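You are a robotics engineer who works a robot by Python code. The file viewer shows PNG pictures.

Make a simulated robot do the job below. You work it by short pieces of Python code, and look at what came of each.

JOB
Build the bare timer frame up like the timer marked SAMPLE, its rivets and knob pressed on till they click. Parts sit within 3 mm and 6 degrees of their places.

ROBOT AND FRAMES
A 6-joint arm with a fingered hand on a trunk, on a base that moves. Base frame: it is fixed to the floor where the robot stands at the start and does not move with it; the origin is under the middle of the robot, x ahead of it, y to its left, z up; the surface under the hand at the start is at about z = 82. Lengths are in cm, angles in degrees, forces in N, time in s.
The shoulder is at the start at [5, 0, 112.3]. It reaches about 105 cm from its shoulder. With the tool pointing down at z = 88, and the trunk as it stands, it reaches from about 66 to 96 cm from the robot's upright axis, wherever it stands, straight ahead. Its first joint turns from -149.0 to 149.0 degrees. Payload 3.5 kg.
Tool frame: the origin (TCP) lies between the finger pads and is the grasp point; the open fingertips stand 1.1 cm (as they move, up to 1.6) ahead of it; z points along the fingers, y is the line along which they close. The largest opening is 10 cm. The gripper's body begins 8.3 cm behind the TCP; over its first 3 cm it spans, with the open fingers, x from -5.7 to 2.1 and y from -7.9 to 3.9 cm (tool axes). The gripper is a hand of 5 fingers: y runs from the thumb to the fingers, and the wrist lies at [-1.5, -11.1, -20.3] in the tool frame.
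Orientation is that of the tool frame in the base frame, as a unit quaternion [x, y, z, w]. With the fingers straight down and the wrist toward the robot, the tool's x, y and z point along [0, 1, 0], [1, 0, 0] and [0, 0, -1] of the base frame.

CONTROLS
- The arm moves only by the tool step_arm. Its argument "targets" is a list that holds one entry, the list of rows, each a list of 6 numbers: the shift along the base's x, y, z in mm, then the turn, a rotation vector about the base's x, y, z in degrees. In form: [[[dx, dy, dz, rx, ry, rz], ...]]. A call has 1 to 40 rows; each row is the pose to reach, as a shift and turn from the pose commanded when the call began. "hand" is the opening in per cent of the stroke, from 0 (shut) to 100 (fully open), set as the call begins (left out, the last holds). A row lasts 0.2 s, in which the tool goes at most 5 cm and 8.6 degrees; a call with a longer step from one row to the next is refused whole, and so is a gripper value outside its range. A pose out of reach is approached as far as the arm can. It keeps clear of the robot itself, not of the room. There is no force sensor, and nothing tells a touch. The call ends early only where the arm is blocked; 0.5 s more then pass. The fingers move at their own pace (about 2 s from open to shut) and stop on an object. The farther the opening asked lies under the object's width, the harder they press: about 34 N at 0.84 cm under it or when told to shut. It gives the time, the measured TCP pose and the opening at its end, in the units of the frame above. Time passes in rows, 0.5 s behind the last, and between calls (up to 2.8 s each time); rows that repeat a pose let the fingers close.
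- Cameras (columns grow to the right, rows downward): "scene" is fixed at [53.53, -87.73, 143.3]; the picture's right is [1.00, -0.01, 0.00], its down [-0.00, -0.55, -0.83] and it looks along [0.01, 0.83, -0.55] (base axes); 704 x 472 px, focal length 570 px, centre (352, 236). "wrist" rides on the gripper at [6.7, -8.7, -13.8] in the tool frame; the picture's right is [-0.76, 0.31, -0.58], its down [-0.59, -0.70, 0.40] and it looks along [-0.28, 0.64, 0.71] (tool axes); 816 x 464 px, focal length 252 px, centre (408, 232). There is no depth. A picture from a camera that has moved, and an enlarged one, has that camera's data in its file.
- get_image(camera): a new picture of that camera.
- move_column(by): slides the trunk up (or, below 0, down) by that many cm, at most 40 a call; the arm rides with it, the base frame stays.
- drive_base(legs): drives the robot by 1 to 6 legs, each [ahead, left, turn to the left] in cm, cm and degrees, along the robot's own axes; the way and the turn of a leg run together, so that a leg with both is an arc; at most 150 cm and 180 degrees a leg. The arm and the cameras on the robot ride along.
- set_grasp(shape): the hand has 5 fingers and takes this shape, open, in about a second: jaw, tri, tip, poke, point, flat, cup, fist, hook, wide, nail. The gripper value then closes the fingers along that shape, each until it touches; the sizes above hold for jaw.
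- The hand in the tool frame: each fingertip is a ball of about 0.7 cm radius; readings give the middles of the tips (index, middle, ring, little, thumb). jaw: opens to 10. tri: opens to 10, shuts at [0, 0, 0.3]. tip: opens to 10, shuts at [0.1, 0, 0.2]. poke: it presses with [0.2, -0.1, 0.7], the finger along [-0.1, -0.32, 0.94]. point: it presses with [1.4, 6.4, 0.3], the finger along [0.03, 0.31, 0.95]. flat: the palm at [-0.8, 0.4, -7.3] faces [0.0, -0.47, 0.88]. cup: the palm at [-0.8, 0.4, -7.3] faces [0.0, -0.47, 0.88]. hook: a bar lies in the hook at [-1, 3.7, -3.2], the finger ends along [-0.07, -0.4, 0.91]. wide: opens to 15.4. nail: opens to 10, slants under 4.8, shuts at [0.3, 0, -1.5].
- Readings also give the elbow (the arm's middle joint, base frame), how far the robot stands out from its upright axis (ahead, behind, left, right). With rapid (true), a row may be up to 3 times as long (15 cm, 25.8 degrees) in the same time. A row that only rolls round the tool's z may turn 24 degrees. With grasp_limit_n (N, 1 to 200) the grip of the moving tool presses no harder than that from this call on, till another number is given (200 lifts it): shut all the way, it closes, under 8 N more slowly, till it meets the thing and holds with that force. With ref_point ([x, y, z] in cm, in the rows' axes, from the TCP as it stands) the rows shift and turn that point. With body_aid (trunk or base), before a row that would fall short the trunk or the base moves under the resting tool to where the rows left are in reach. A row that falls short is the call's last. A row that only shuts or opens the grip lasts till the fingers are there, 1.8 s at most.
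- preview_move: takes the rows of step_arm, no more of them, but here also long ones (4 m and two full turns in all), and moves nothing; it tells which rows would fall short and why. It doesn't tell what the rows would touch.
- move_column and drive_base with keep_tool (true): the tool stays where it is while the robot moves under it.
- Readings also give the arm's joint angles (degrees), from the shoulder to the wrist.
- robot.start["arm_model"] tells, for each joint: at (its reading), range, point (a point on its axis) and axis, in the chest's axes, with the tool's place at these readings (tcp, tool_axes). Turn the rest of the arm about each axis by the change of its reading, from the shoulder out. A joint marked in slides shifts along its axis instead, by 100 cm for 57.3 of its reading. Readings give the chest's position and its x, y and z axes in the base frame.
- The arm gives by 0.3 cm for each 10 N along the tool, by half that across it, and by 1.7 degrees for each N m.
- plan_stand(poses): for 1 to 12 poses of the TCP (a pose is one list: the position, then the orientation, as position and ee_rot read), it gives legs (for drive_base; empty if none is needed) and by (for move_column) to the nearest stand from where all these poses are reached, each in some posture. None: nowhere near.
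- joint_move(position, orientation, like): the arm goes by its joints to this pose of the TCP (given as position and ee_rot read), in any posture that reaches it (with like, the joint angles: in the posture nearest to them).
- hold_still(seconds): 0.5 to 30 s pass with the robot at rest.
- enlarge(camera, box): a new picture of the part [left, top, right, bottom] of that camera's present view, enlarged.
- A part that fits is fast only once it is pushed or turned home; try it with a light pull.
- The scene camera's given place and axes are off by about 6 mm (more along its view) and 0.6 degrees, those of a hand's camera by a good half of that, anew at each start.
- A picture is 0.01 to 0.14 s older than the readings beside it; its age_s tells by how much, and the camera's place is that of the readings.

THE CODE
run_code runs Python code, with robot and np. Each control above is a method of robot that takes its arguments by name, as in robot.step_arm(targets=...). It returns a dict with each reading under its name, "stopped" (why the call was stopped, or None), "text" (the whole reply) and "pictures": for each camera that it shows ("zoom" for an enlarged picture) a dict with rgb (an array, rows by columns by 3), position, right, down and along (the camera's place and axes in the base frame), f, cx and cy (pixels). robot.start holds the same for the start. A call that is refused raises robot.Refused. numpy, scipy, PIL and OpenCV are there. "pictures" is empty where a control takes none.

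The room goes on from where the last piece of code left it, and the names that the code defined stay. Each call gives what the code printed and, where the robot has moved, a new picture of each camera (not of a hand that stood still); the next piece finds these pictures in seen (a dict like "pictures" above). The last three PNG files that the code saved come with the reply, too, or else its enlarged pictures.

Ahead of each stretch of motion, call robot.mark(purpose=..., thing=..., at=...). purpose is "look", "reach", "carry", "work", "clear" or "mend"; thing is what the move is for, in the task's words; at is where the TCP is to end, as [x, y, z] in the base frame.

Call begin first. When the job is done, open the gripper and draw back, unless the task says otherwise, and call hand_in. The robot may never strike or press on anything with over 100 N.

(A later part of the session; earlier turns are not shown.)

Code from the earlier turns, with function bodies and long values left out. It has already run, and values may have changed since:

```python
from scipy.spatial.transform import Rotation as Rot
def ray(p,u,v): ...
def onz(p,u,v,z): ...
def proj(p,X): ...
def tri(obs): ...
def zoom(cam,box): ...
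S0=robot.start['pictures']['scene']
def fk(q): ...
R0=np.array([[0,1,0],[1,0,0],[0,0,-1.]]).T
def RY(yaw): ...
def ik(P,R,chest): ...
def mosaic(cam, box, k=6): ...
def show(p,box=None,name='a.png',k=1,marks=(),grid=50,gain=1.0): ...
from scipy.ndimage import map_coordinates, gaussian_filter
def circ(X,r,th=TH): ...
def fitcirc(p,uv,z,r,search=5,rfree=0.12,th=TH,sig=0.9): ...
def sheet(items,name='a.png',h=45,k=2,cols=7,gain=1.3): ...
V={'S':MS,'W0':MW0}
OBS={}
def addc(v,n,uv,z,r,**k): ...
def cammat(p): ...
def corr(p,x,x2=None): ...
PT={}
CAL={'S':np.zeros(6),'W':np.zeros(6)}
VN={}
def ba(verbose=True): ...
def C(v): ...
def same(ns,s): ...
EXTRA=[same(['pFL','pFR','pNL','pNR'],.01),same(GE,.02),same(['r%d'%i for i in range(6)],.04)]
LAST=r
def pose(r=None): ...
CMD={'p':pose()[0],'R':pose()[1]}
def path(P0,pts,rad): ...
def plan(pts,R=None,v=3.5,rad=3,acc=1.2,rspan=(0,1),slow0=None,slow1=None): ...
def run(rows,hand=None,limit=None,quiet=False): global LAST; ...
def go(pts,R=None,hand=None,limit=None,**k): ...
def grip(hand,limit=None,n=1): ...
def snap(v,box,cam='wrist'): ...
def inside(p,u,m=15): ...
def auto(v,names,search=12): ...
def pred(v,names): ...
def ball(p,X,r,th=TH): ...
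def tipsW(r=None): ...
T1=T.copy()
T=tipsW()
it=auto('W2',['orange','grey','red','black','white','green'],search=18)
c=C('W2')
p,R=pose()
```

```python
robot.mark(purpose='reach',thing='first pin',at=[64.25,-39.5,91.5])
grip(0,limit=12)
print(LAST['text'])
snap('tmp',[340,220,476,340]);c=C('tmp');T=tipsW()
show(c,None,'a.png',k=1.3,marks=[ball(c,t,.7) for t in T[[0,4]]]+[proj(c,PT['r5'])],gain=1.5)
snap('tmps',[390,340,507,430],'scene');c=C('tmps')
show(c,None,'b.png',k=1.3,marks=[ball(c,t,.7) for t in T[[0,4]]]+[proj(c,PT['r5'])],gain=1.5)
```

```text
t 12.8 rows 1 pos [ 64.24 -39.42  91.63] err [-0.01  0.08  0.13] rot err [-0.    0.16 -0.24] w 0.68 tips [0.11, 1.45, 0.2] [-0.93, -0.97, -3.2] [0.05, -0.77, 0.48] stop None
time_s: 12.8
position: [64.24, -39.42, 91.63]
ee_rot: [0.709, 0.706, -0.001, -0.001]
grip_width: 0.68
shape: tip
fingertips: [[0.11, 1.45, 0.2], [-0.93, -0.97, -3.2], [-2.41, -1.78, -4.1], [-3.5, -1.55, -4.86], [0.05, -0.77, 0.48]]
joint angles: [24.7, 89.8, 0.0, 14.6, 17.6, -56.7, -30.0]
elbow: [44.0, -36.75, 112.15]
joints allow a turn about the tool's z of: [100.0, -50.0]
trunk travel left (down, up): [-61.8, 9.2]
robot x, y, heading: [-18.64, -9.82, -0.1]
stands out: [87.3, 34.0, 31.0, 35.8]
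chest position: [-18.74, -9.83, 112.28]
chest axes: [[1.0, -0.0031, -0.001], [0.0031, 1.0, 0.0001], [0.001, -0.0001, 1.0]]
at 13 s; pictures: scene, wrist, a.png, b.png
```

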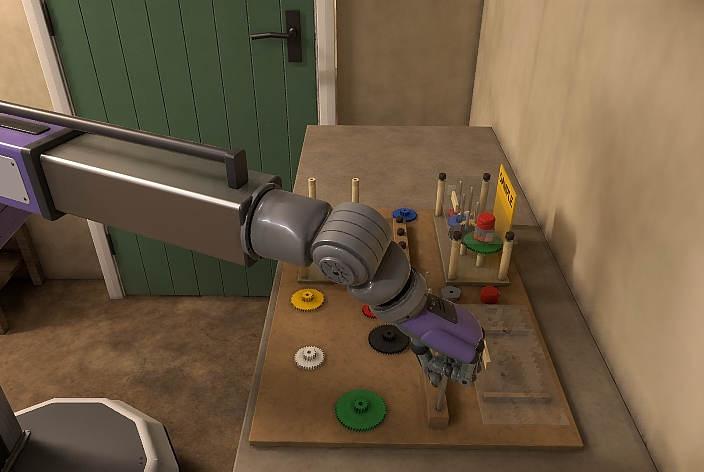

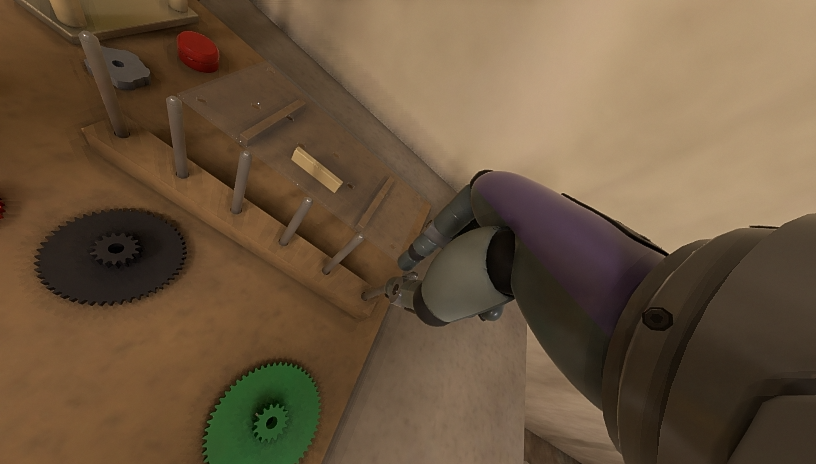

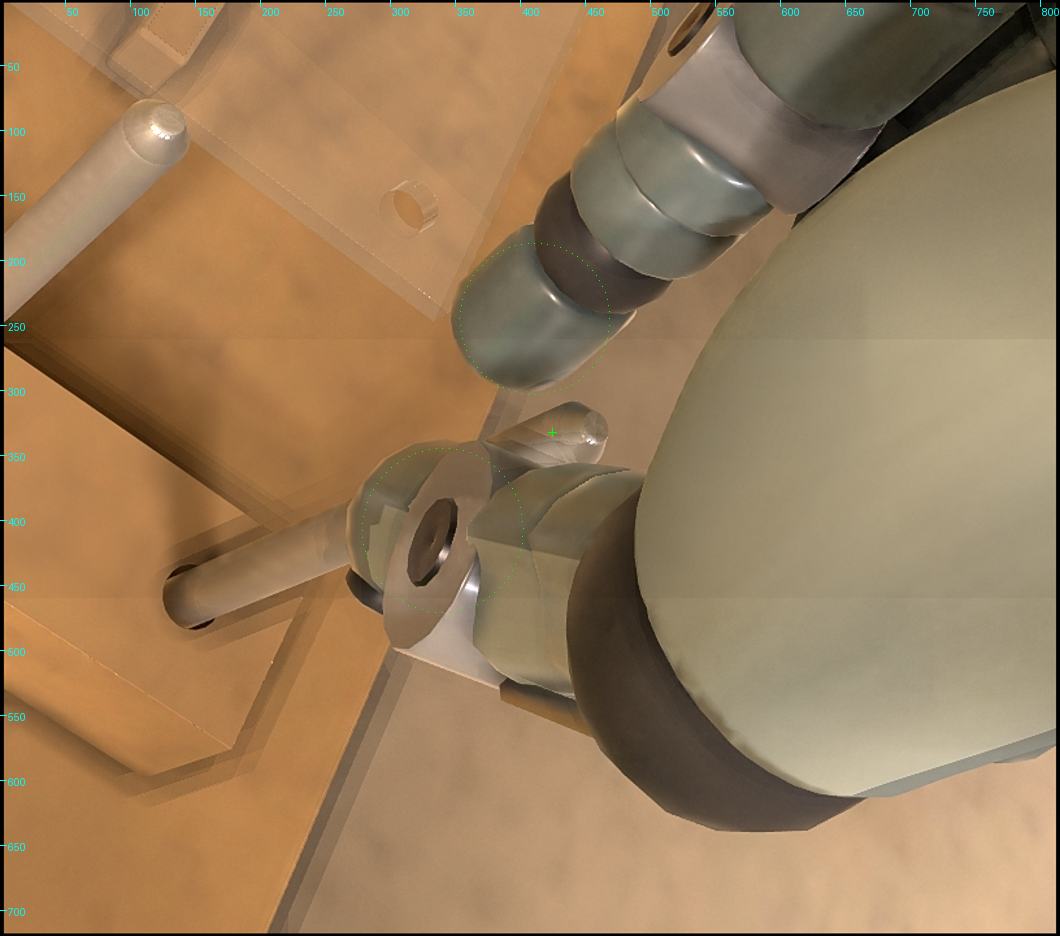

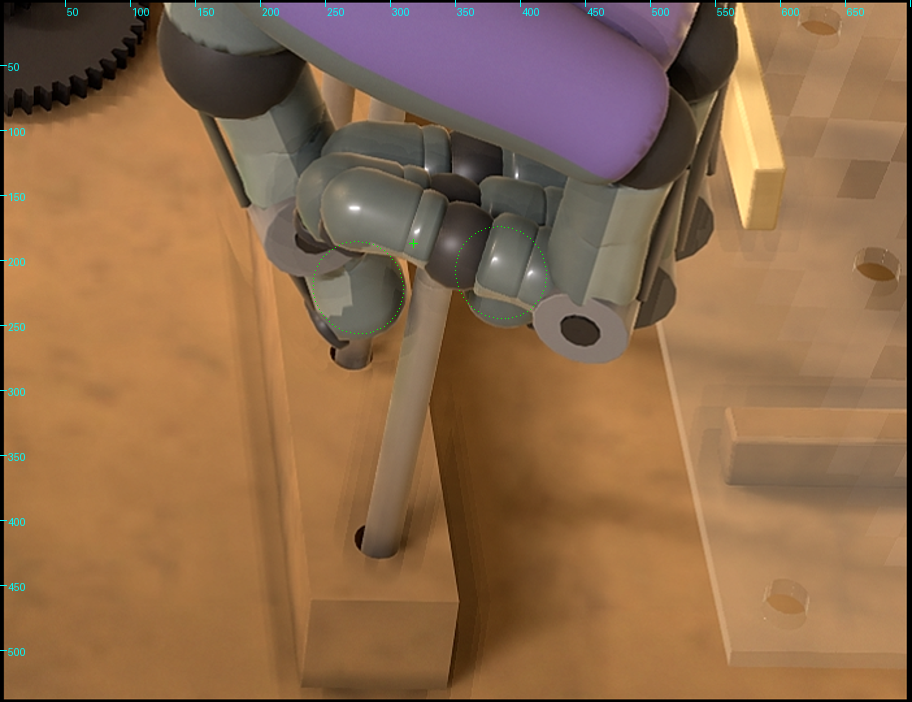

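```python
def cyl_edges(c,A,B,r,ts):
    A=np.array(A);B=np.array(B);ax=(B-A)/np.linalg.norm(B-A);P=A+(B-A)*np.array(ts)[:,None]
    d=P-np.array(c['position']);d-=np.outer(d@ax,ax);D=np.linalg.norm(d,axis=1)[:,None];d/=D;n=np.cross(ax,d)
    return proj(c,P+r*n*np.sqrt(1-(r/D)**2)-d*r*r/D),proj(c,P-r*n*np.sqrt(1-(r/D)**2)-d*r*r/D)
def grads(c,sig=1.0):
    im=c['rgb'].astype(float)
    return gaussian_filter(im,(sig,sig,0),order=(0,1,0)),gaussian_filter(im,(sig,sig,0),order=(1,0,0))
def edge_score(G,e):
    tn=np.gradient(e,axis=0);tn/=np.linalg.norm(tn,axis=1)[:,None];co=[e[:,1]-.5,e[:,0]-.5];s=0
    for k in range(3): s=s+(map_coordinates(G[0][...,k],co,order=1)*tn[:,1]-map_coordinates(G[1][...,k],co,order=1)*tn[:,0])**2
    return np.mean(s**.25)
cs,cw=C('tmps'),C('tmp')
top=None
def lineplane(c,u1,u2):
    o,a=ray(c,*u1);o,b=ray(c,*u2);n=np.cross(a,b);return n/np.linalg.norm(n),o
n,o=lineplane(cs,(431/1.3,292/1.3),(380.5/1.3,543/1.3))
for u in [(594/1.3,425/1.3),(190/1.3,597/1.3)]:
    ow,d=ray(cw,*u);X=ow+d*((o-ow)@n)/(d@n);print(X,pose()[1].T@(X-pose()[0]))
r=robot.get_image(camera='wrist');print(r['text'])
show(cw,[250,150,560,450],'a.png',k=3,gain=1.6)
show(cs,[200,130,480,330],'b.png',k=3.5,gain=1.8)
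```

```text
[ 64.54 -39.84  92.25] [-0.42  0.3  -0.62]
[ 64.3  -39.5   85.25] [-0.08  0.08  6.38]
taken
at 13 s; pictures: a.png, b.png
```

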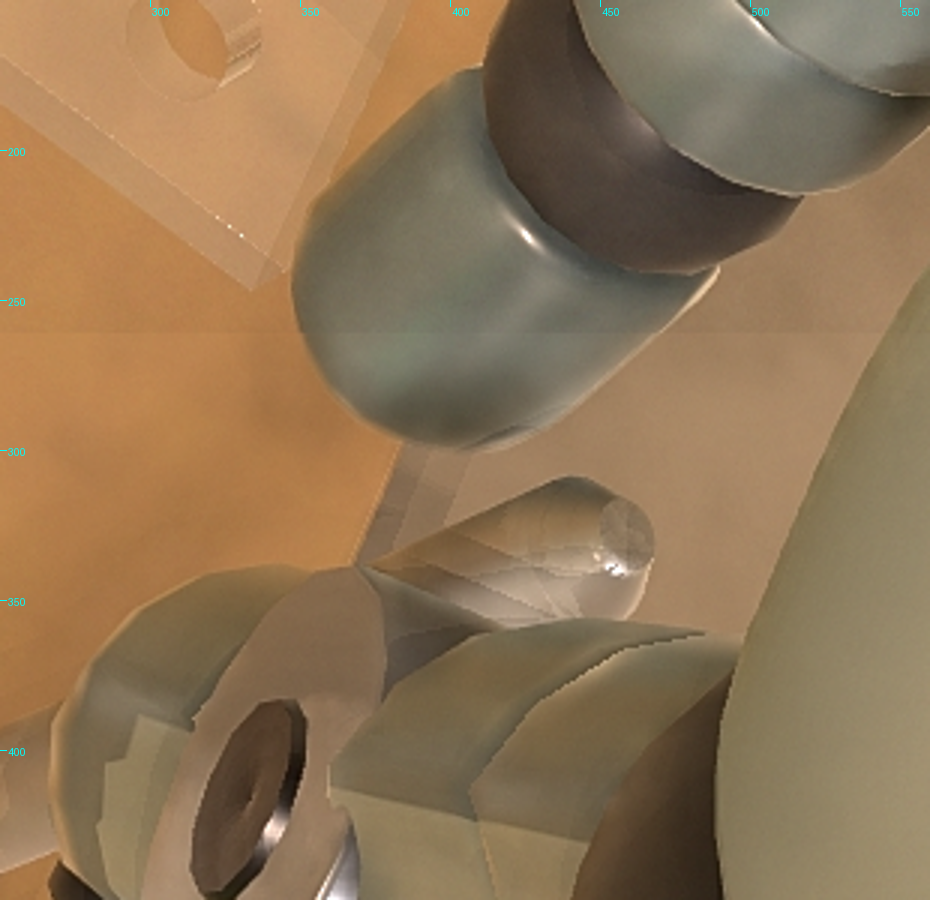

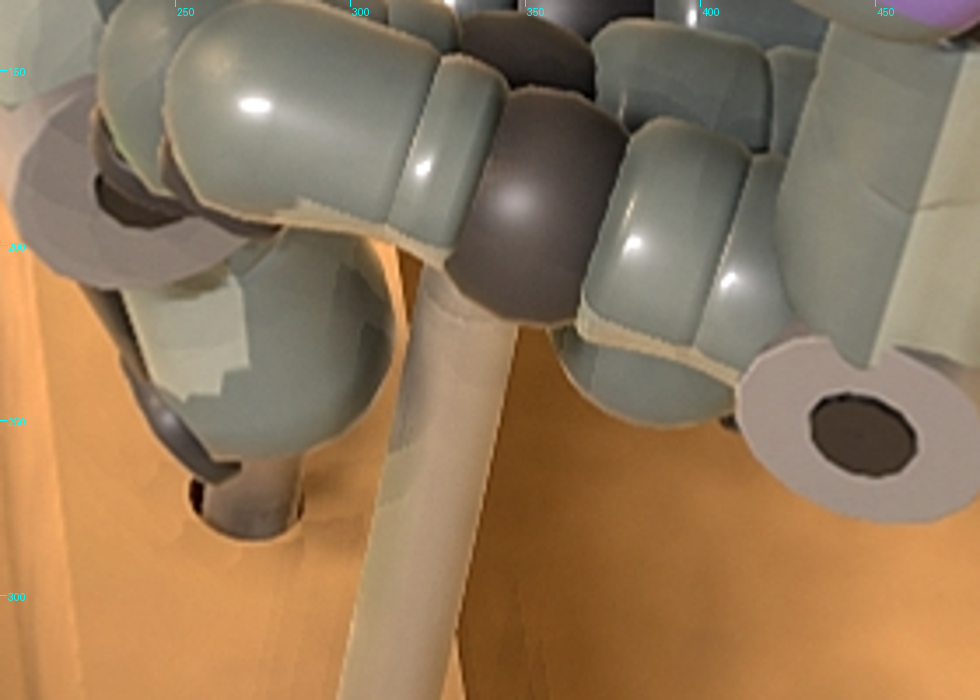

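```python
robot.mark(purpose='carry',thing='first pin',at=[49.0,9.0,96.0])
go(CMD['p']+[-0.15,0.15,1.2],v=.8)
snap('tmp',[340,220,476,340]);c=C('tmp');T=tipsW()
show(c,None,'a.png',k=1.3,marks=[ball(c,t,.7) for t in T[[0,4]]]+[proj(c,PT['r5'])],gain=1.5)
snap('tmps',[390,340,507,430],'scene');c=C('tmps')
show(c,None,'b.png',k=1.3,marks=[ball(c,t,.7) for t in T[[0,4]]]+[proj(c,PT['r5'])],gain=1.5)
```

```text
t 13.9 rows 2 pos [ 64.09 -39.39  92.88] err [-0.01 -0.04  0.18] rot err [-0.    0.16 -0.24] w 1.06 tips [0.19, 0.96, 0.19] [-0.93, -0.97, -3.2] [0.05, -0.77, 0.48] stop None
at 14 s; pictures: scene, wrist, a.png, b.png
```

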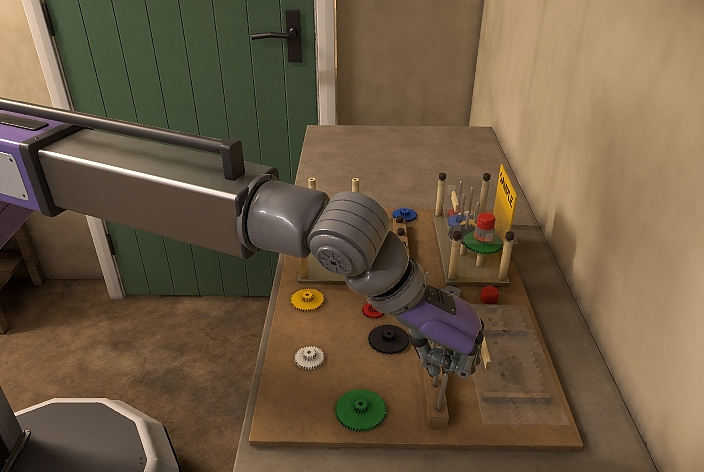

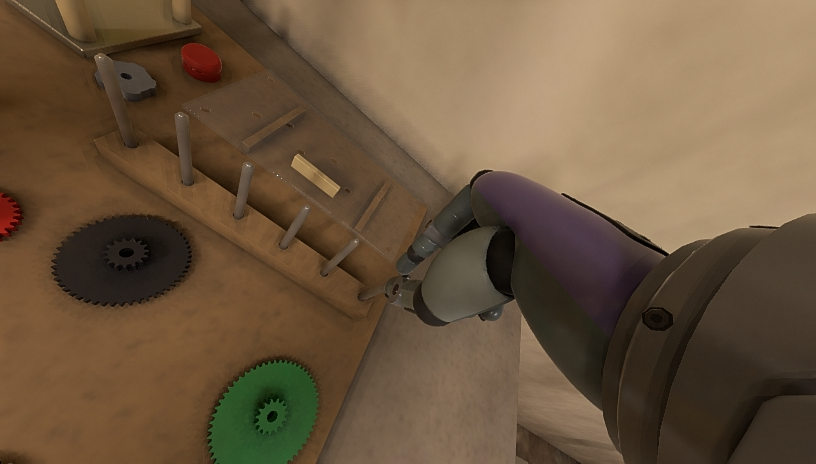

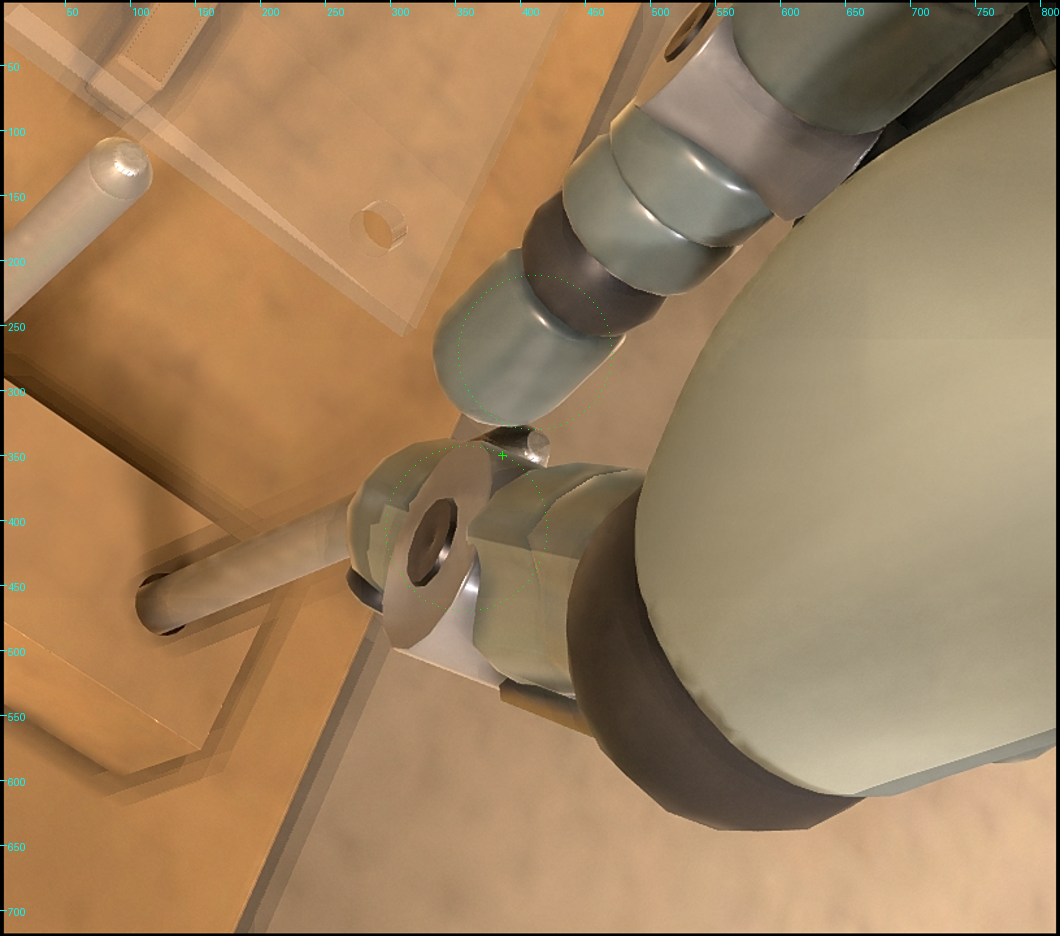

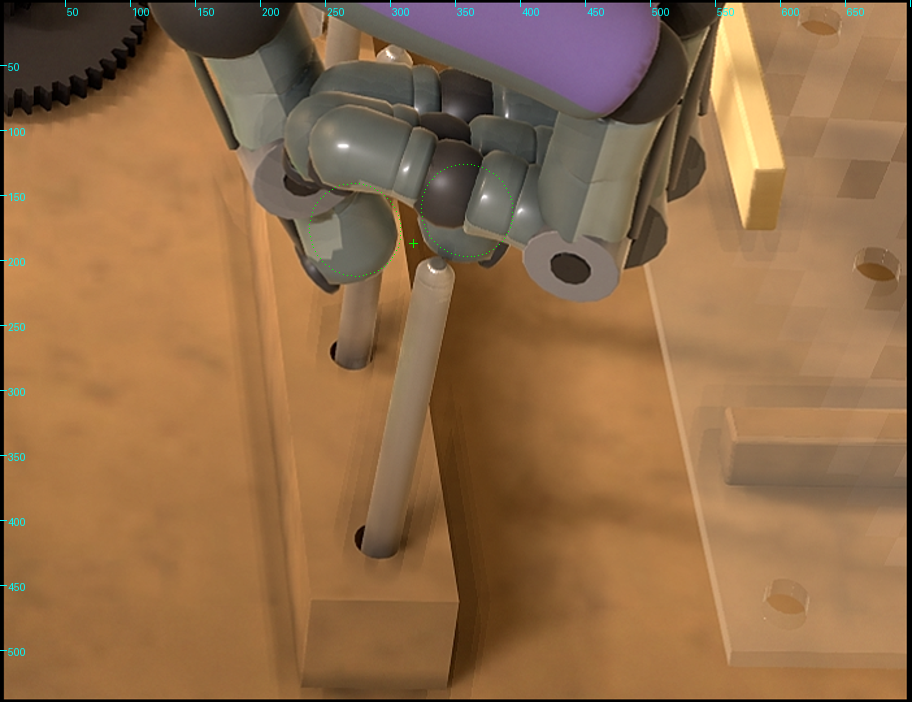

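```python
robot.mark(purpose='mend',thing='first pin',at=[64.3,-39.6,95.0])
go([64.3,-39.6,95.0],hand=25)
LAST=robot.set_grasp(shape='tri');print(LAST['text'])
snap('tmps',[370,290,510,440],'scene');c=C('tmps');T=tipsW()
show(c,None,'b.png',k=1.1,marks=[ball(c,t,.7) for t in T]+[proj(c,PT['r5'])],gain=1.5)
```

```text
t 15.0 rows 3 pos [ 64.35 -39.59  95.17] err [0.05 0.01 0.17] rot err [-0.    0.16 -0.24] w 2.27 tips [-0.03, 1.85, 0.35] [-0.88, -1.08, -3.24] [-0.01, -2.16, 0.34] stop None
time_s: 15.9
position: [64.35, -39.58, 95.16]
ee_rot: [0.709, 0.706, -0.001, -0.001]
grip_width: 9.78
shape: tri
fingertips: [[0.82, 5.51, -0.13], [-0.97, 5.08, 0.42], [-2.41, -1.78, -4.1], [-3.32, -1.58, -4.9], [-0.02, -5.67, 0.35]]
joint angles: [24.8, 92.5, 0.0, 14.8, 17.1, -59.3, -29.2]
elbow: [43.99, -36.99, 115.0]
trunk travel left (down, up): [-61.8, 9.2]
robot x, y, heading: [-18.64, -9.82, -0.1]
stands out: [90.1, 34.0, 31.0, 36.0]
chest position: [-18.74, -9.83, 112.28]
chest axes: [[1.0, -0.0031, -0.001], [0.0031, 1.0, 0.0001], [0.001, -0.0001, 1.0]]
at 16 s; pictures: scene, wrist, b.png
```

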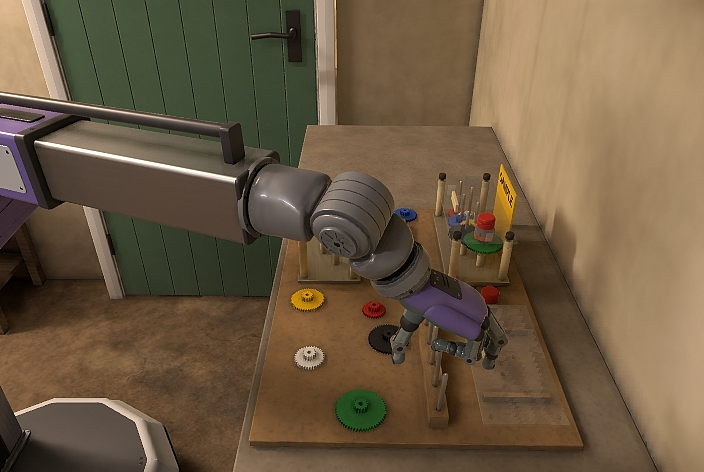

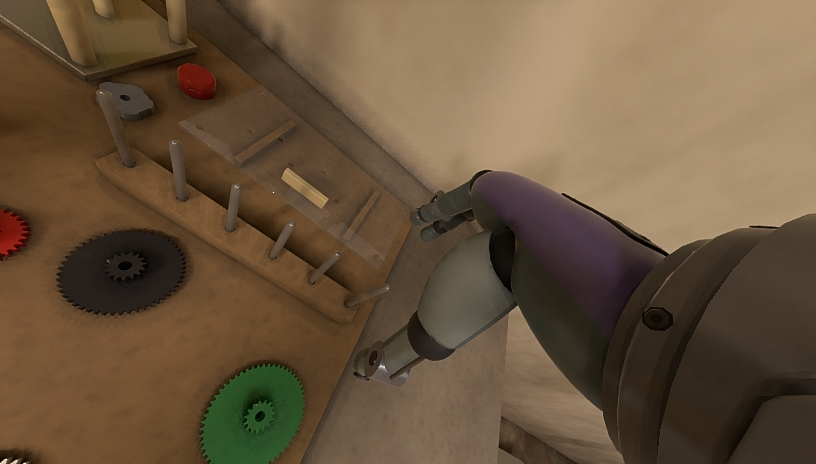

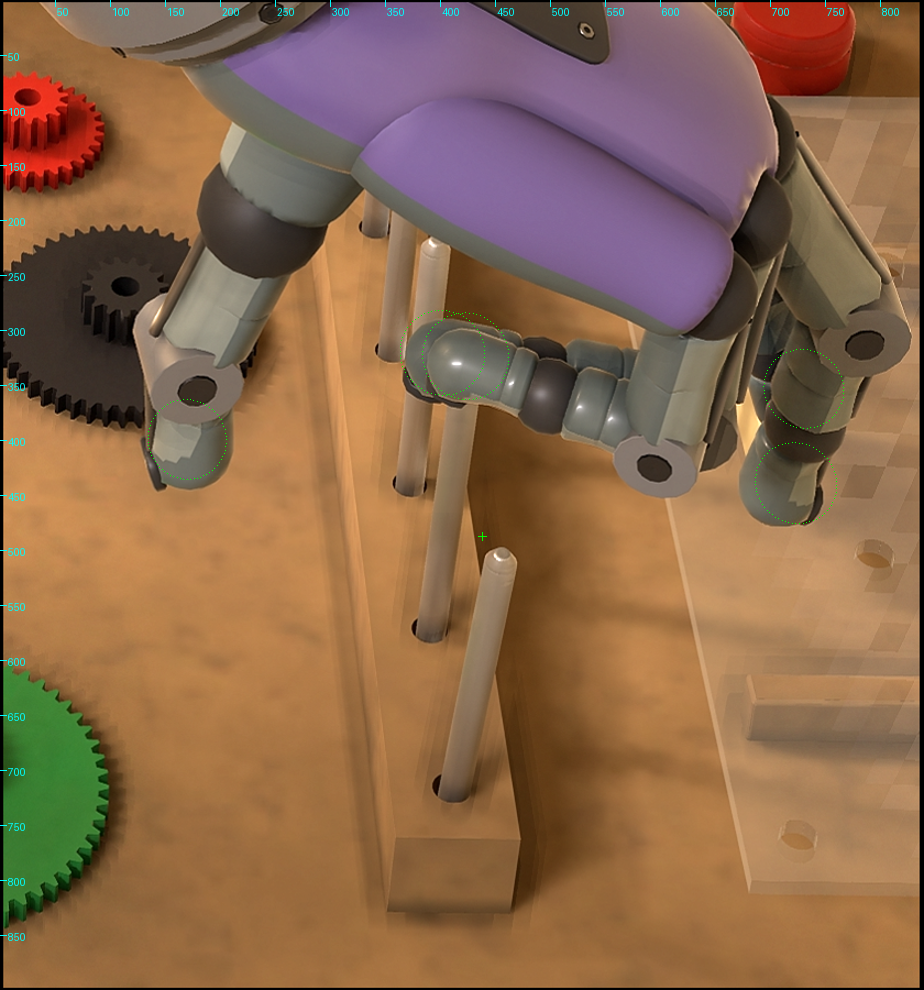

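```python
np.set_printoptions(precision=3)
snap('W3',[0,0,470,464])
V['W0']['tcp']=pose(robot.start)
for v in ['W0','W1','W2','tmp','W3']:
    p,R=V[v]['tcp'];print(v,R.T@(V[v]['position']-p),np.degrees(Rot.from_matrix(R.T@cammat(V[v])).as_rotvec()))
print(LAST['pictures'].keys(), seen['wrist']['position'],V['W3']['position'])
for i in range(3):
    r=robot.get_image(camera='wrist');print(r['pictures']['wrist']['position'],r['pictures']['wrist']['age_s'],r.keys())
c=C('W3');T=tipsW()
it=auto('W3',['grey','black','green'],search=18)
sheet(it+pred('W3',['r%d'%i for i in range(6)]),cols=5,h=60,k=2)
```

```text
W0 [  6.56  -8.56 -13.78] [-37.689  45.604 138.719]
W1 [  6.454  -8.617 -13.93 ] [-37.535  45.493 138.792]
W2 [  6.463  -8.656 -13.766] [-37.608  45.73  138.722]
tmp [  6.563  -8.686 -13.576] [-37.556  45.726 138.758]
W3 [  6.484  -8.627 -13.796] [-37.581  45.707 138.684]
dict_keys([]) [ 55.79 -33.06 108.98] [ 55.79 -33.06 108.98]
[ 55.79 -33.06 108.98] 0.021 dict_keys(['stopped', 'text', 'taken', 'pictures'])
[ 55.79 -33.06 108.98] 0.021 dict_keys(['stopped', 'text', 'taken', 'pictures'])
[ 55.79 -33.06 108.98] 0.021 dict_keys(['stopped', 'text', 'taken', 'pictures'])
at 16 s; pictures: a.png
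```

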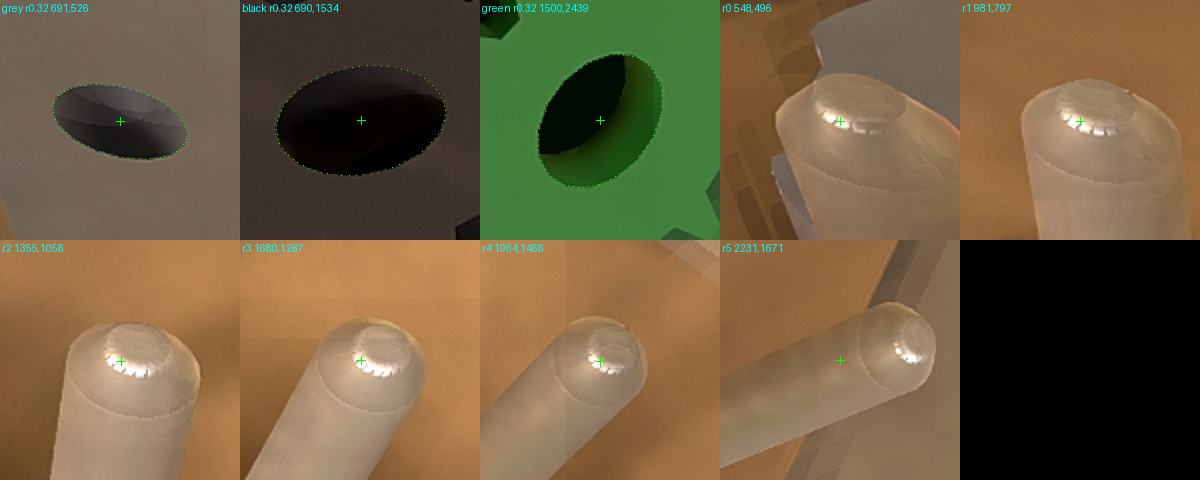

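```python
MP=np.array([6.50,-8.63,-13.78]);MR=Rot.from_rotvec(np.radians([-37.59,45.65,138.73])).as_matrix()
def tcp_of(v):
    c=corr(V[v],np.zeros(6),VN.get(v));R=cammat(c)@MR.T
    return c['position']-R@MP,R
p,R=tcp_of('W1');T1=p+np.array(V['W1']['tips'])@R.T
for n,o,u in zip(['r0','r1','r2','r3','r4','r5b'],[(548,496),(981,797),(1355,1058),(1680,1287),(1964,1466),(2231,1671)],[(860-720,99),(1094-960,102),(138,347-240),(383-240,347-240),(616-480,351-240),(916-720,335-240)]):
    OBS['W3',n]=np.array(o)+np.array(u)/2
V['S3']=V['tmps'];OBS['S3','r5b']=np.array([502,553])/1.1
ba()
print(PT['ti1']-T1[0],PT['tt1']-T1[4])
for n in ['r4','r5','r5b','b6','pNL','green']: print(n,PT[n])
for v in ['W0','W1','W2','W3']: print(v,tcp_of(v)[0],V[v]['tcp'][0],np.degrees(Rot.from_matrix(tcp_of(v)[1]@R0.T).as_rotvec()))
```

```text
S [ 0.162  0.011 -0.263 -0.785 -0.278 -0.664] [0.094 0.156 0.135 0.166 0.117 0.159] 
W [-0.252 -0.1   -0.158 -0.09   0.083 -0.218] [0.13  0.113 0.15  0.075 0.076 0.084]
S n 24 rms 0.14  []
W0 n 16 rms 0.47 [ 0.054  0.012 -0.03   0.001  0.004 -0.012] []
W1 n 14 rms 0.59 [-0.007  0.027  0.053  0.048 -0.024  0.008] []
S1 n 2 rms 0.50  []
W2 n 8 rms 0.58 [ 0.005  0.009 -0.009 -0.007 -0.006  0.067] []
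W3 n 9 rms 0.69 [-0.07  -0.002 -0.012 -0.056  0.031 -0.058] []
S3 n 1 rms 0.39  []
[ 0.002 -0.002 -0.022] [ 0.059  0.007 -0.012]
r4 [ 64.533 -35.308  92.353]
r5 [ 64.236 -39.546  92.367]
r5b [ 64.563 -39.917  92.333]
b6 [50.614 -5.971 88.634]
pNL [45.152 -9.749 91.903]
green [ 54.415 -37.922  84.64 ]
W0 [ 40.39  -48.28  116.597] [ 40.33 -48.33 116.61] [-0.02   0.021 -0.058]
W1 [ 55.937 -43.024 105.123] [ 55.91 -42.96 104.99] [ 0.01   0.154 -0.215]
W2 [ 64.218 -39.472  91.669] [ 64.24 -39.43  91.61] [ 0.012  0.11  -0.256]
W3 [ 64.311 -39.577  95.131] [ 64.35 -39.58  95.16] [-0.068  0.12  -0.214]
at 16 s; pictures: none, as the robot has not moved
```

```python
robot.mark(purpose='reach',thing='first pin',at=[64.15,-39.75,91.0])
go([[64.2,-39.75,94.0],[64.2,-39.75,90.9]],hand=22,limit=200,v=.8,rad=.5)
def look(box_s=None,box_w=(340,220,476,340),pts=(),k=1.3,ks=1.3,gain=1.5):
    snap('tmp',list(box_w));p,R=tcp_of('tmp');T=p+np.array(LAST['fingertips'])@R.T;c=C('tmp')
    show(c,None,'a.png',k=k,marks=[ball(c,t,.7) for t in T[[0,1,4]]]+[proj(c,x) for x in pts],gain=gain)
    if box_s is None:
        u=proj(corr(S0,CAL['S']),p);box_s=[u[0]-58,u[1]-35,u[0]+59,u[1]+65]
    snap('tmps',box_s,'scene');c=C('tmps')
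    show(c,None,'b.png',k=ks,marks=[ball(c,t,.7) for t in T[[0,1,4]]]+[proj(c,x) for x in pts],gain=gain)
    print('tcp by camera',p,'cmd',CMD['p'])
look(pts=[PT['r5b']])
```

```text
t 17.6 rows 6 pos [ 64.13 -39.68  90.85] err [-0.07  0.07 -0.05] rot err [-0.     0.162 -0.243] w 2.39 tips [0.86, 1.79, 0.33] [-0.93, 1.75, 0.39] [0.0, -2.25, 0.33] stop None
tcp by camera [ 64.142 -39.651  90.906] cmd [ 64.2  -39.75  90.9 ]
at 18 s; pictures: scene, wrist, a.png, b.png
```

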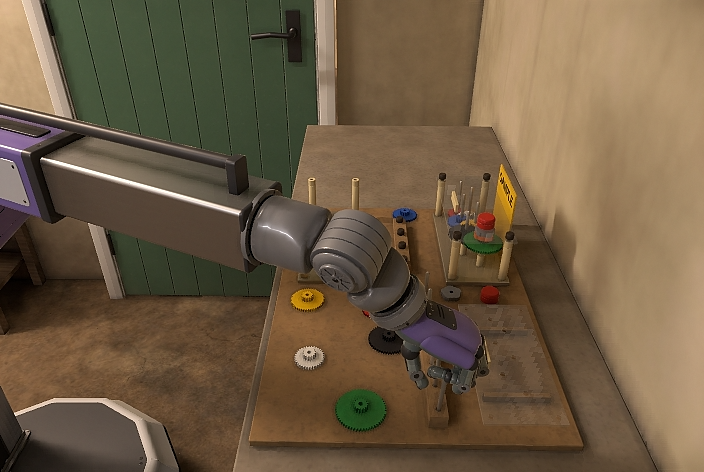

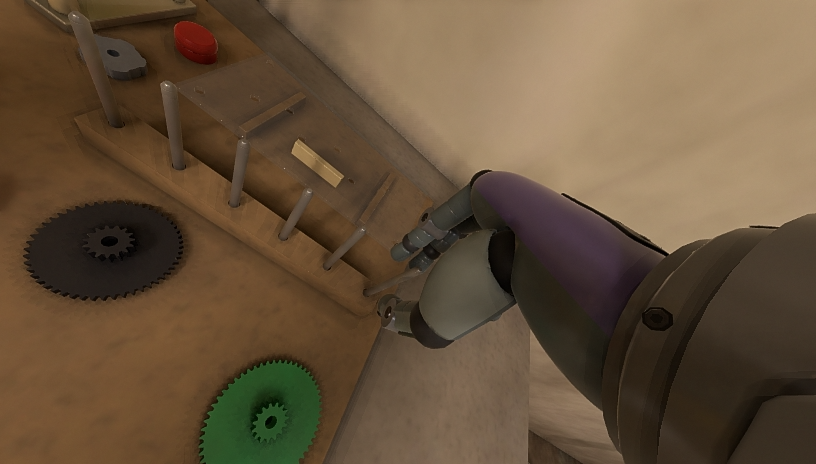

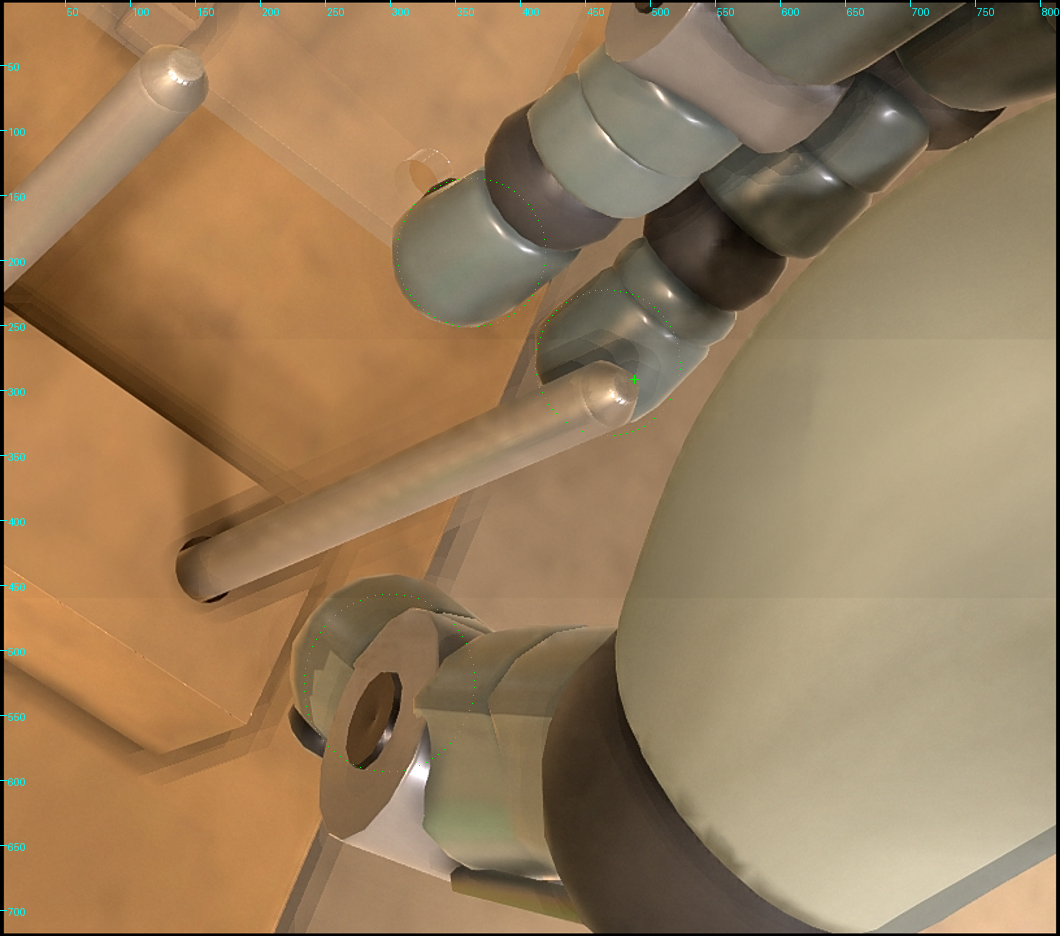

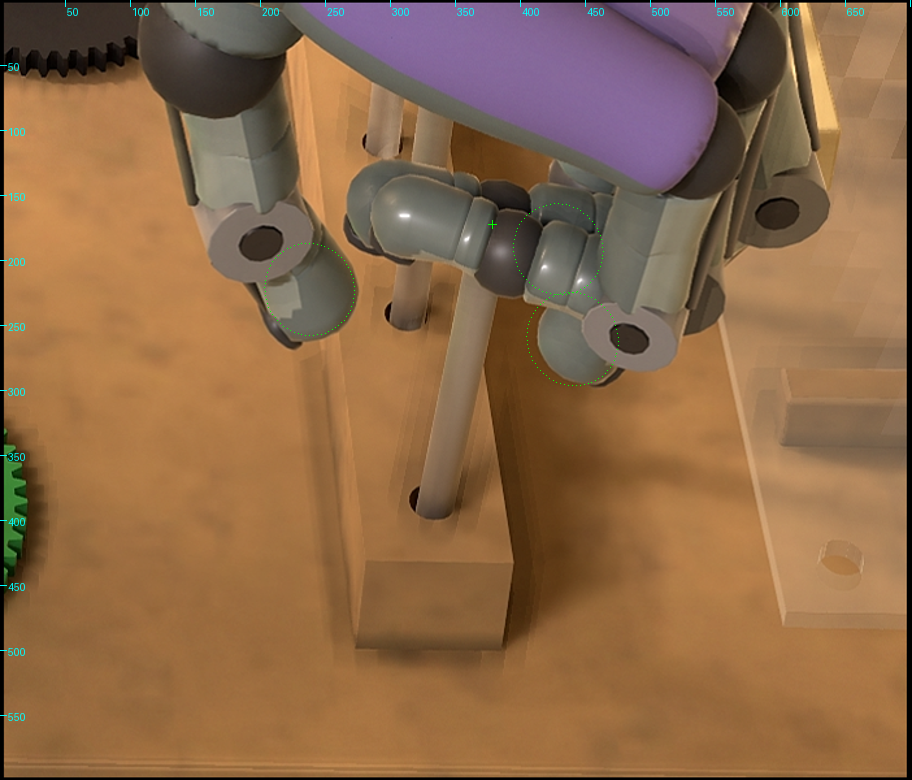

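```python
run([[0,-1.8,0,0,0,0]])
grip(0,limit=15)
look(pts=[PT['r5b']])
```

```text
t 18.2 rows 1 pos [ 64.29 -39.96  90.84] err [ 0.09 -0.03 -0.06] rot err [-0.     0.162 -0.243] w 2.13 tips [0.86, 1.79, 0.33] [-0.79, 1.75, 0.44] [-0.01, -1.85, 0.36] stop None
t 20.0 rows 1 pos [ 64.29 -39.94  90.84] err [ 0.09 -0.01 -0.06] rot err [-0.     0.162 -0.243] w 0.19 tips [0.89, 1.16, 0.32] [-0.77, 0.41, 0.42] [0.05, -0.69, 0.24] stop None
tcp by camera [ 64.174 -39.953  90.947] cmd [ 64.2  -39.93  90.9 ]
at 20 s; pictures: scene, wrist, a.png, b.png
```

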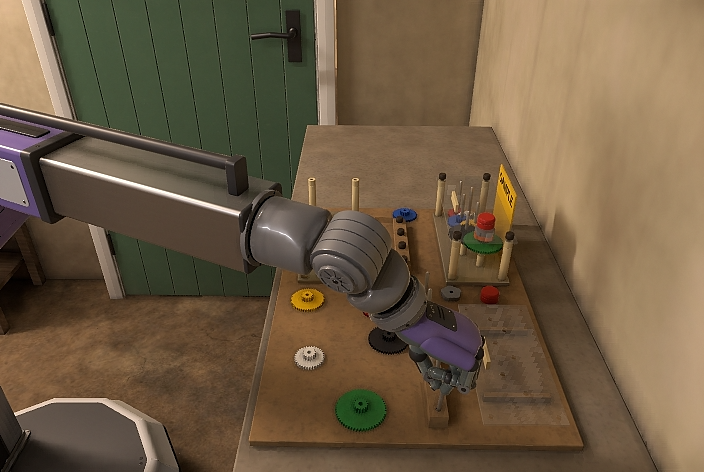

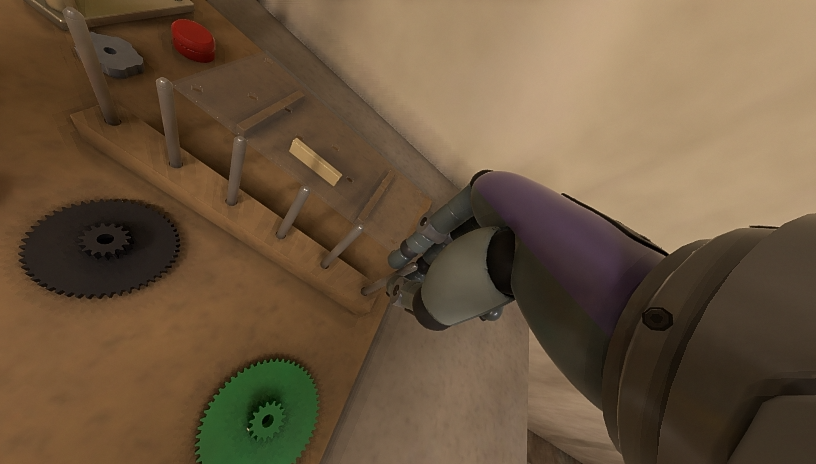

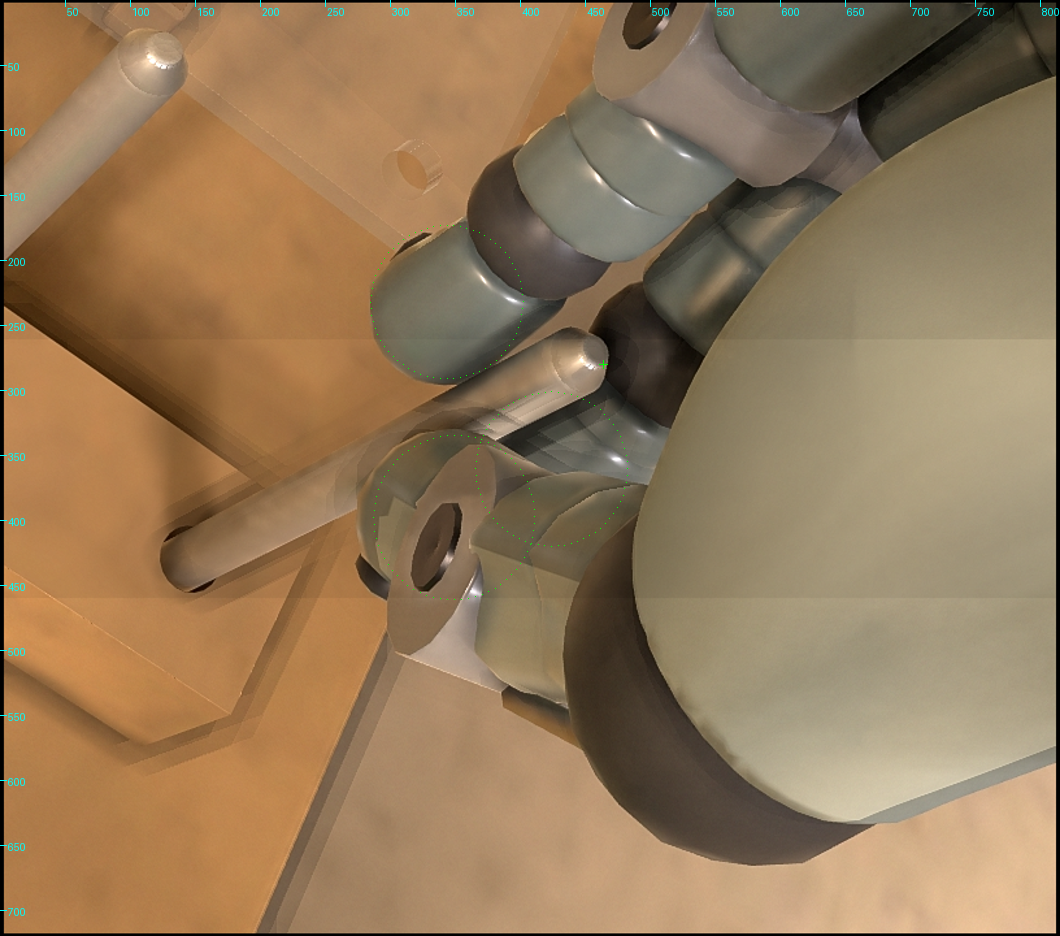

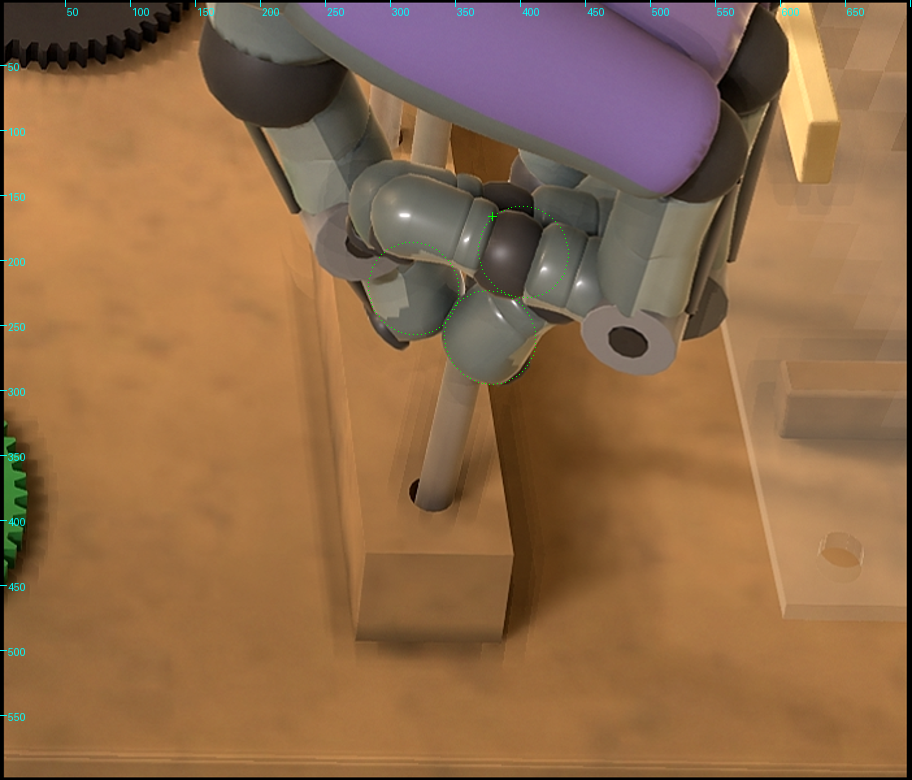

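```python
robot.mark(purpose='carry',thing='first pin',at=[49.2,9.6,95.0])
go(CMD['p']+[-0.12,0.2,1.3],v=.8)
look(pts=[PT['r5b']])
cS=C('S')
for n,u,r_ in [('b6',(577,630.7),.6),('pNL',(386,710),.7),('pFL',(439,330.7),.7),('pNR',(684.5,714),.7)]:
    o,d=ray(cS,*u);X=o+d*((PT[n][1]-r_)-o[1])/d[1];print(n,X)
```

```text
t 21.0 rows 2 pos [ 63.94 -39.68  92.18] err [-0.14  0.05 -0.02] rot err [-0.     0.162 -0.243] w 0.3 tips [0.89, 0.87, 0.24] [-0.9, -0.3, 0.1] [0.26, 0.15, -0.03] stop None
tcp by camera [ 63.946 -39.677  92.168] cmd [ 64.08 -39.73  92.2 ]
b6 [50.627 -6.571 84.103]
pNL [ 45.239 -10.449  84.142]
pFL [45.681 10.437 84.144]
pNR [ 53.767 -10.593  84.105]
at 21 s; pictures: scene, wrist, a.png, b.png
```

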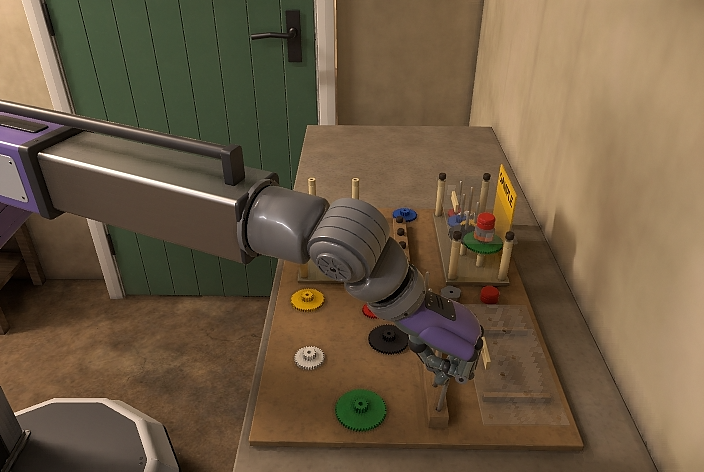

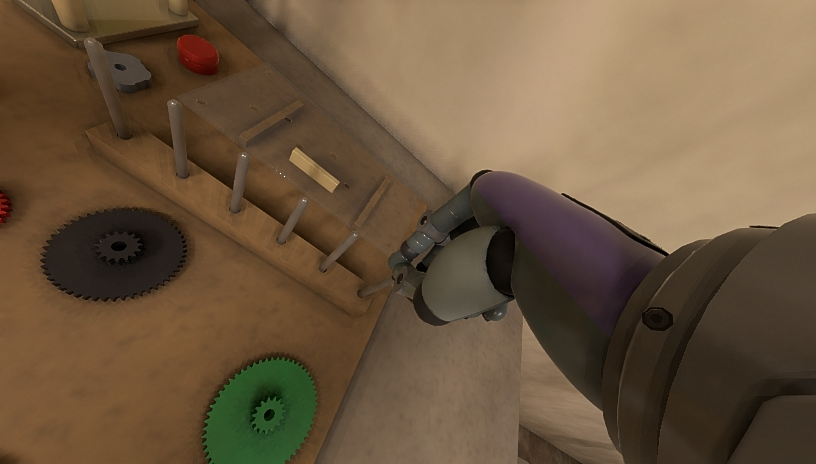

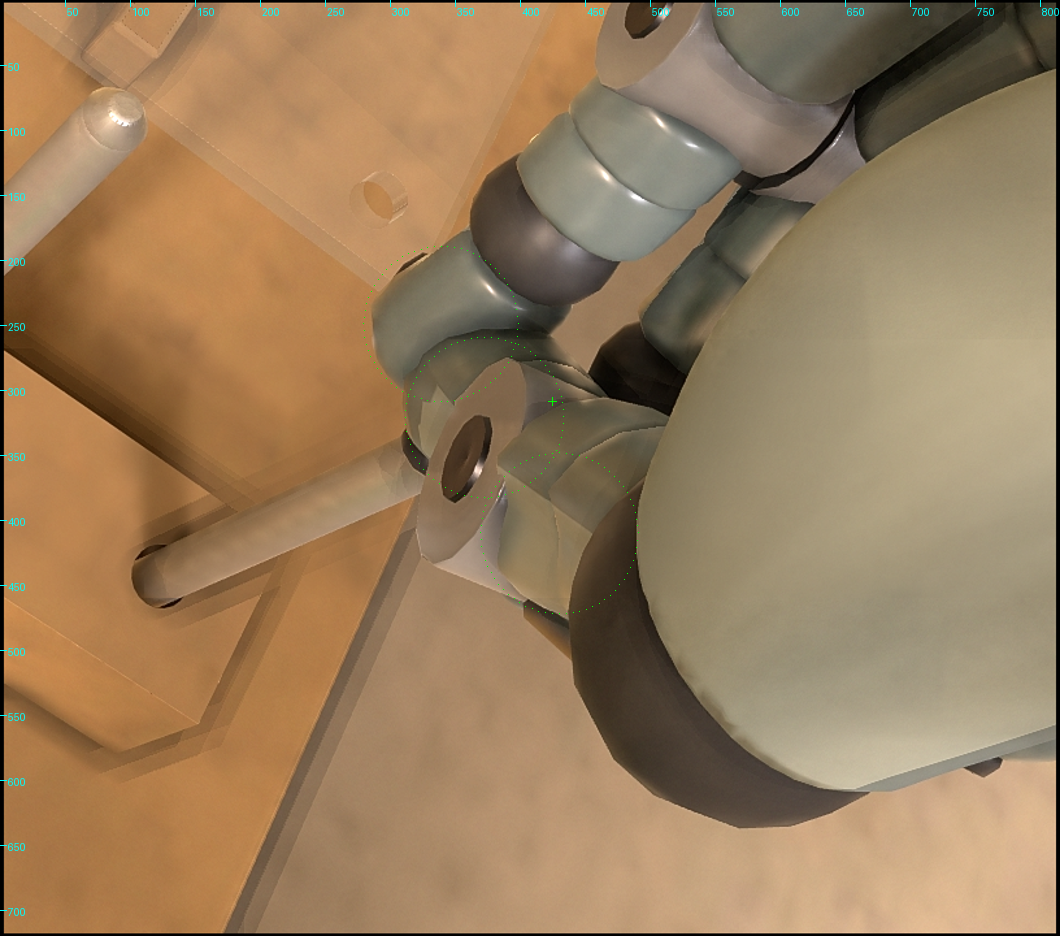

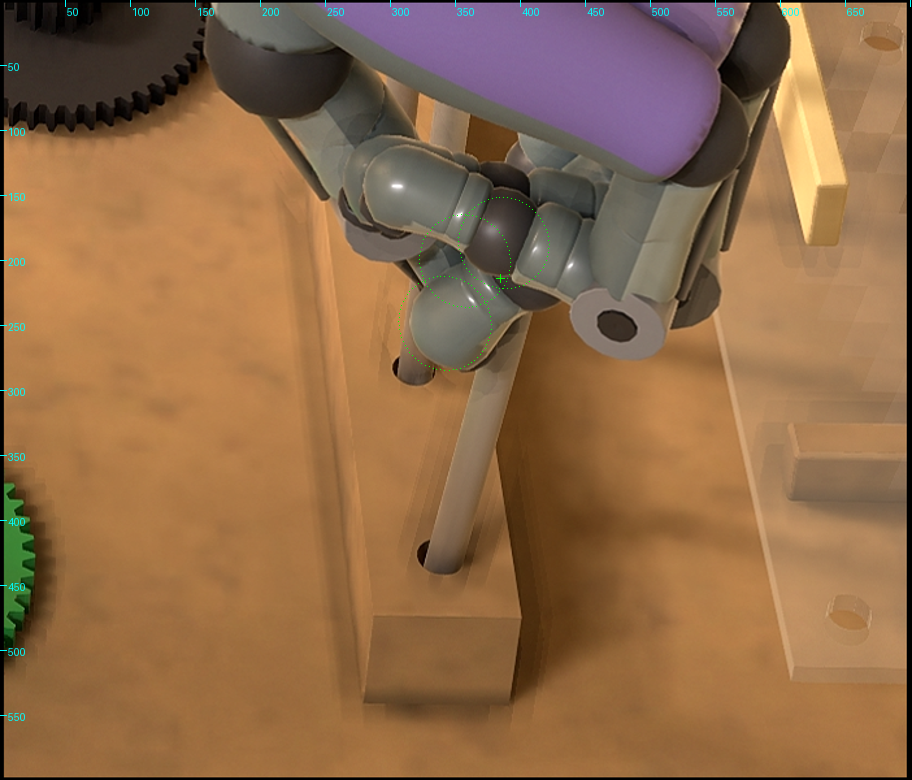

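```python
def fitpin(views,A,B,r=0.3,rng=0.25):
    # views: (camera, ts); A,B points on the axis (their z stays)
    Gs=[grads(c,1.2) for c,ts in views];A=np.array(A,float);B=np.array(B,float)
    def sc(x):
        a=A+[x[0],x[1],0];b=B+[x[2],x[3],0];s=0
        for (c,ts),G in zip(views,Gs):
            for e in cyl_edges(c,a,b,r,ts): s+=edge_score(G,e)
        return -s
    from scipy.optimize import differential_evolution
    s=differential_evolution(sc,[(-rng,rng)]*4,seed=1,tol=1e-4,popsize=15,maxiter=120,polish=False)
    return A+[s.x[0],s.x[1],0],B+[s.x[2],s.x[3],0]
cs,cw=C('tmps'),C('tmp')
A,B=fitpin([(cs,np.linspace(.08,.55,30)),(cw,np.linspace(.08,.6,30))],[64.33,-39.6,85.4],[64.9,-39.8,91.9],rng=.45)
p,R=tcp_of('tmp');print(A,B,R.T@(B-p),np.degrees(np.arctan2((B-A)[:2],(B-A)[2])))
show(cs,[200,100,550,480],'b.png',k=2,marks=cyl_edges(cs,A,B,.3,np.linspace(0,1.3,40)),gain=1.6)
show(cw,[50,100,650,520],'a.png',k=1.5,marks=cyl_edges(cw,A,B,.3,np.linspace(0,1.3,40)),gain=1.6)
```

```text
[ 64.335 -39.609  85.4  ] [ 64.79  -40.082  91.9  ] [-0.401  0.847  0.266] [ 4.01  -4.168]
at 21 s; pictures: b.png, a.png
```

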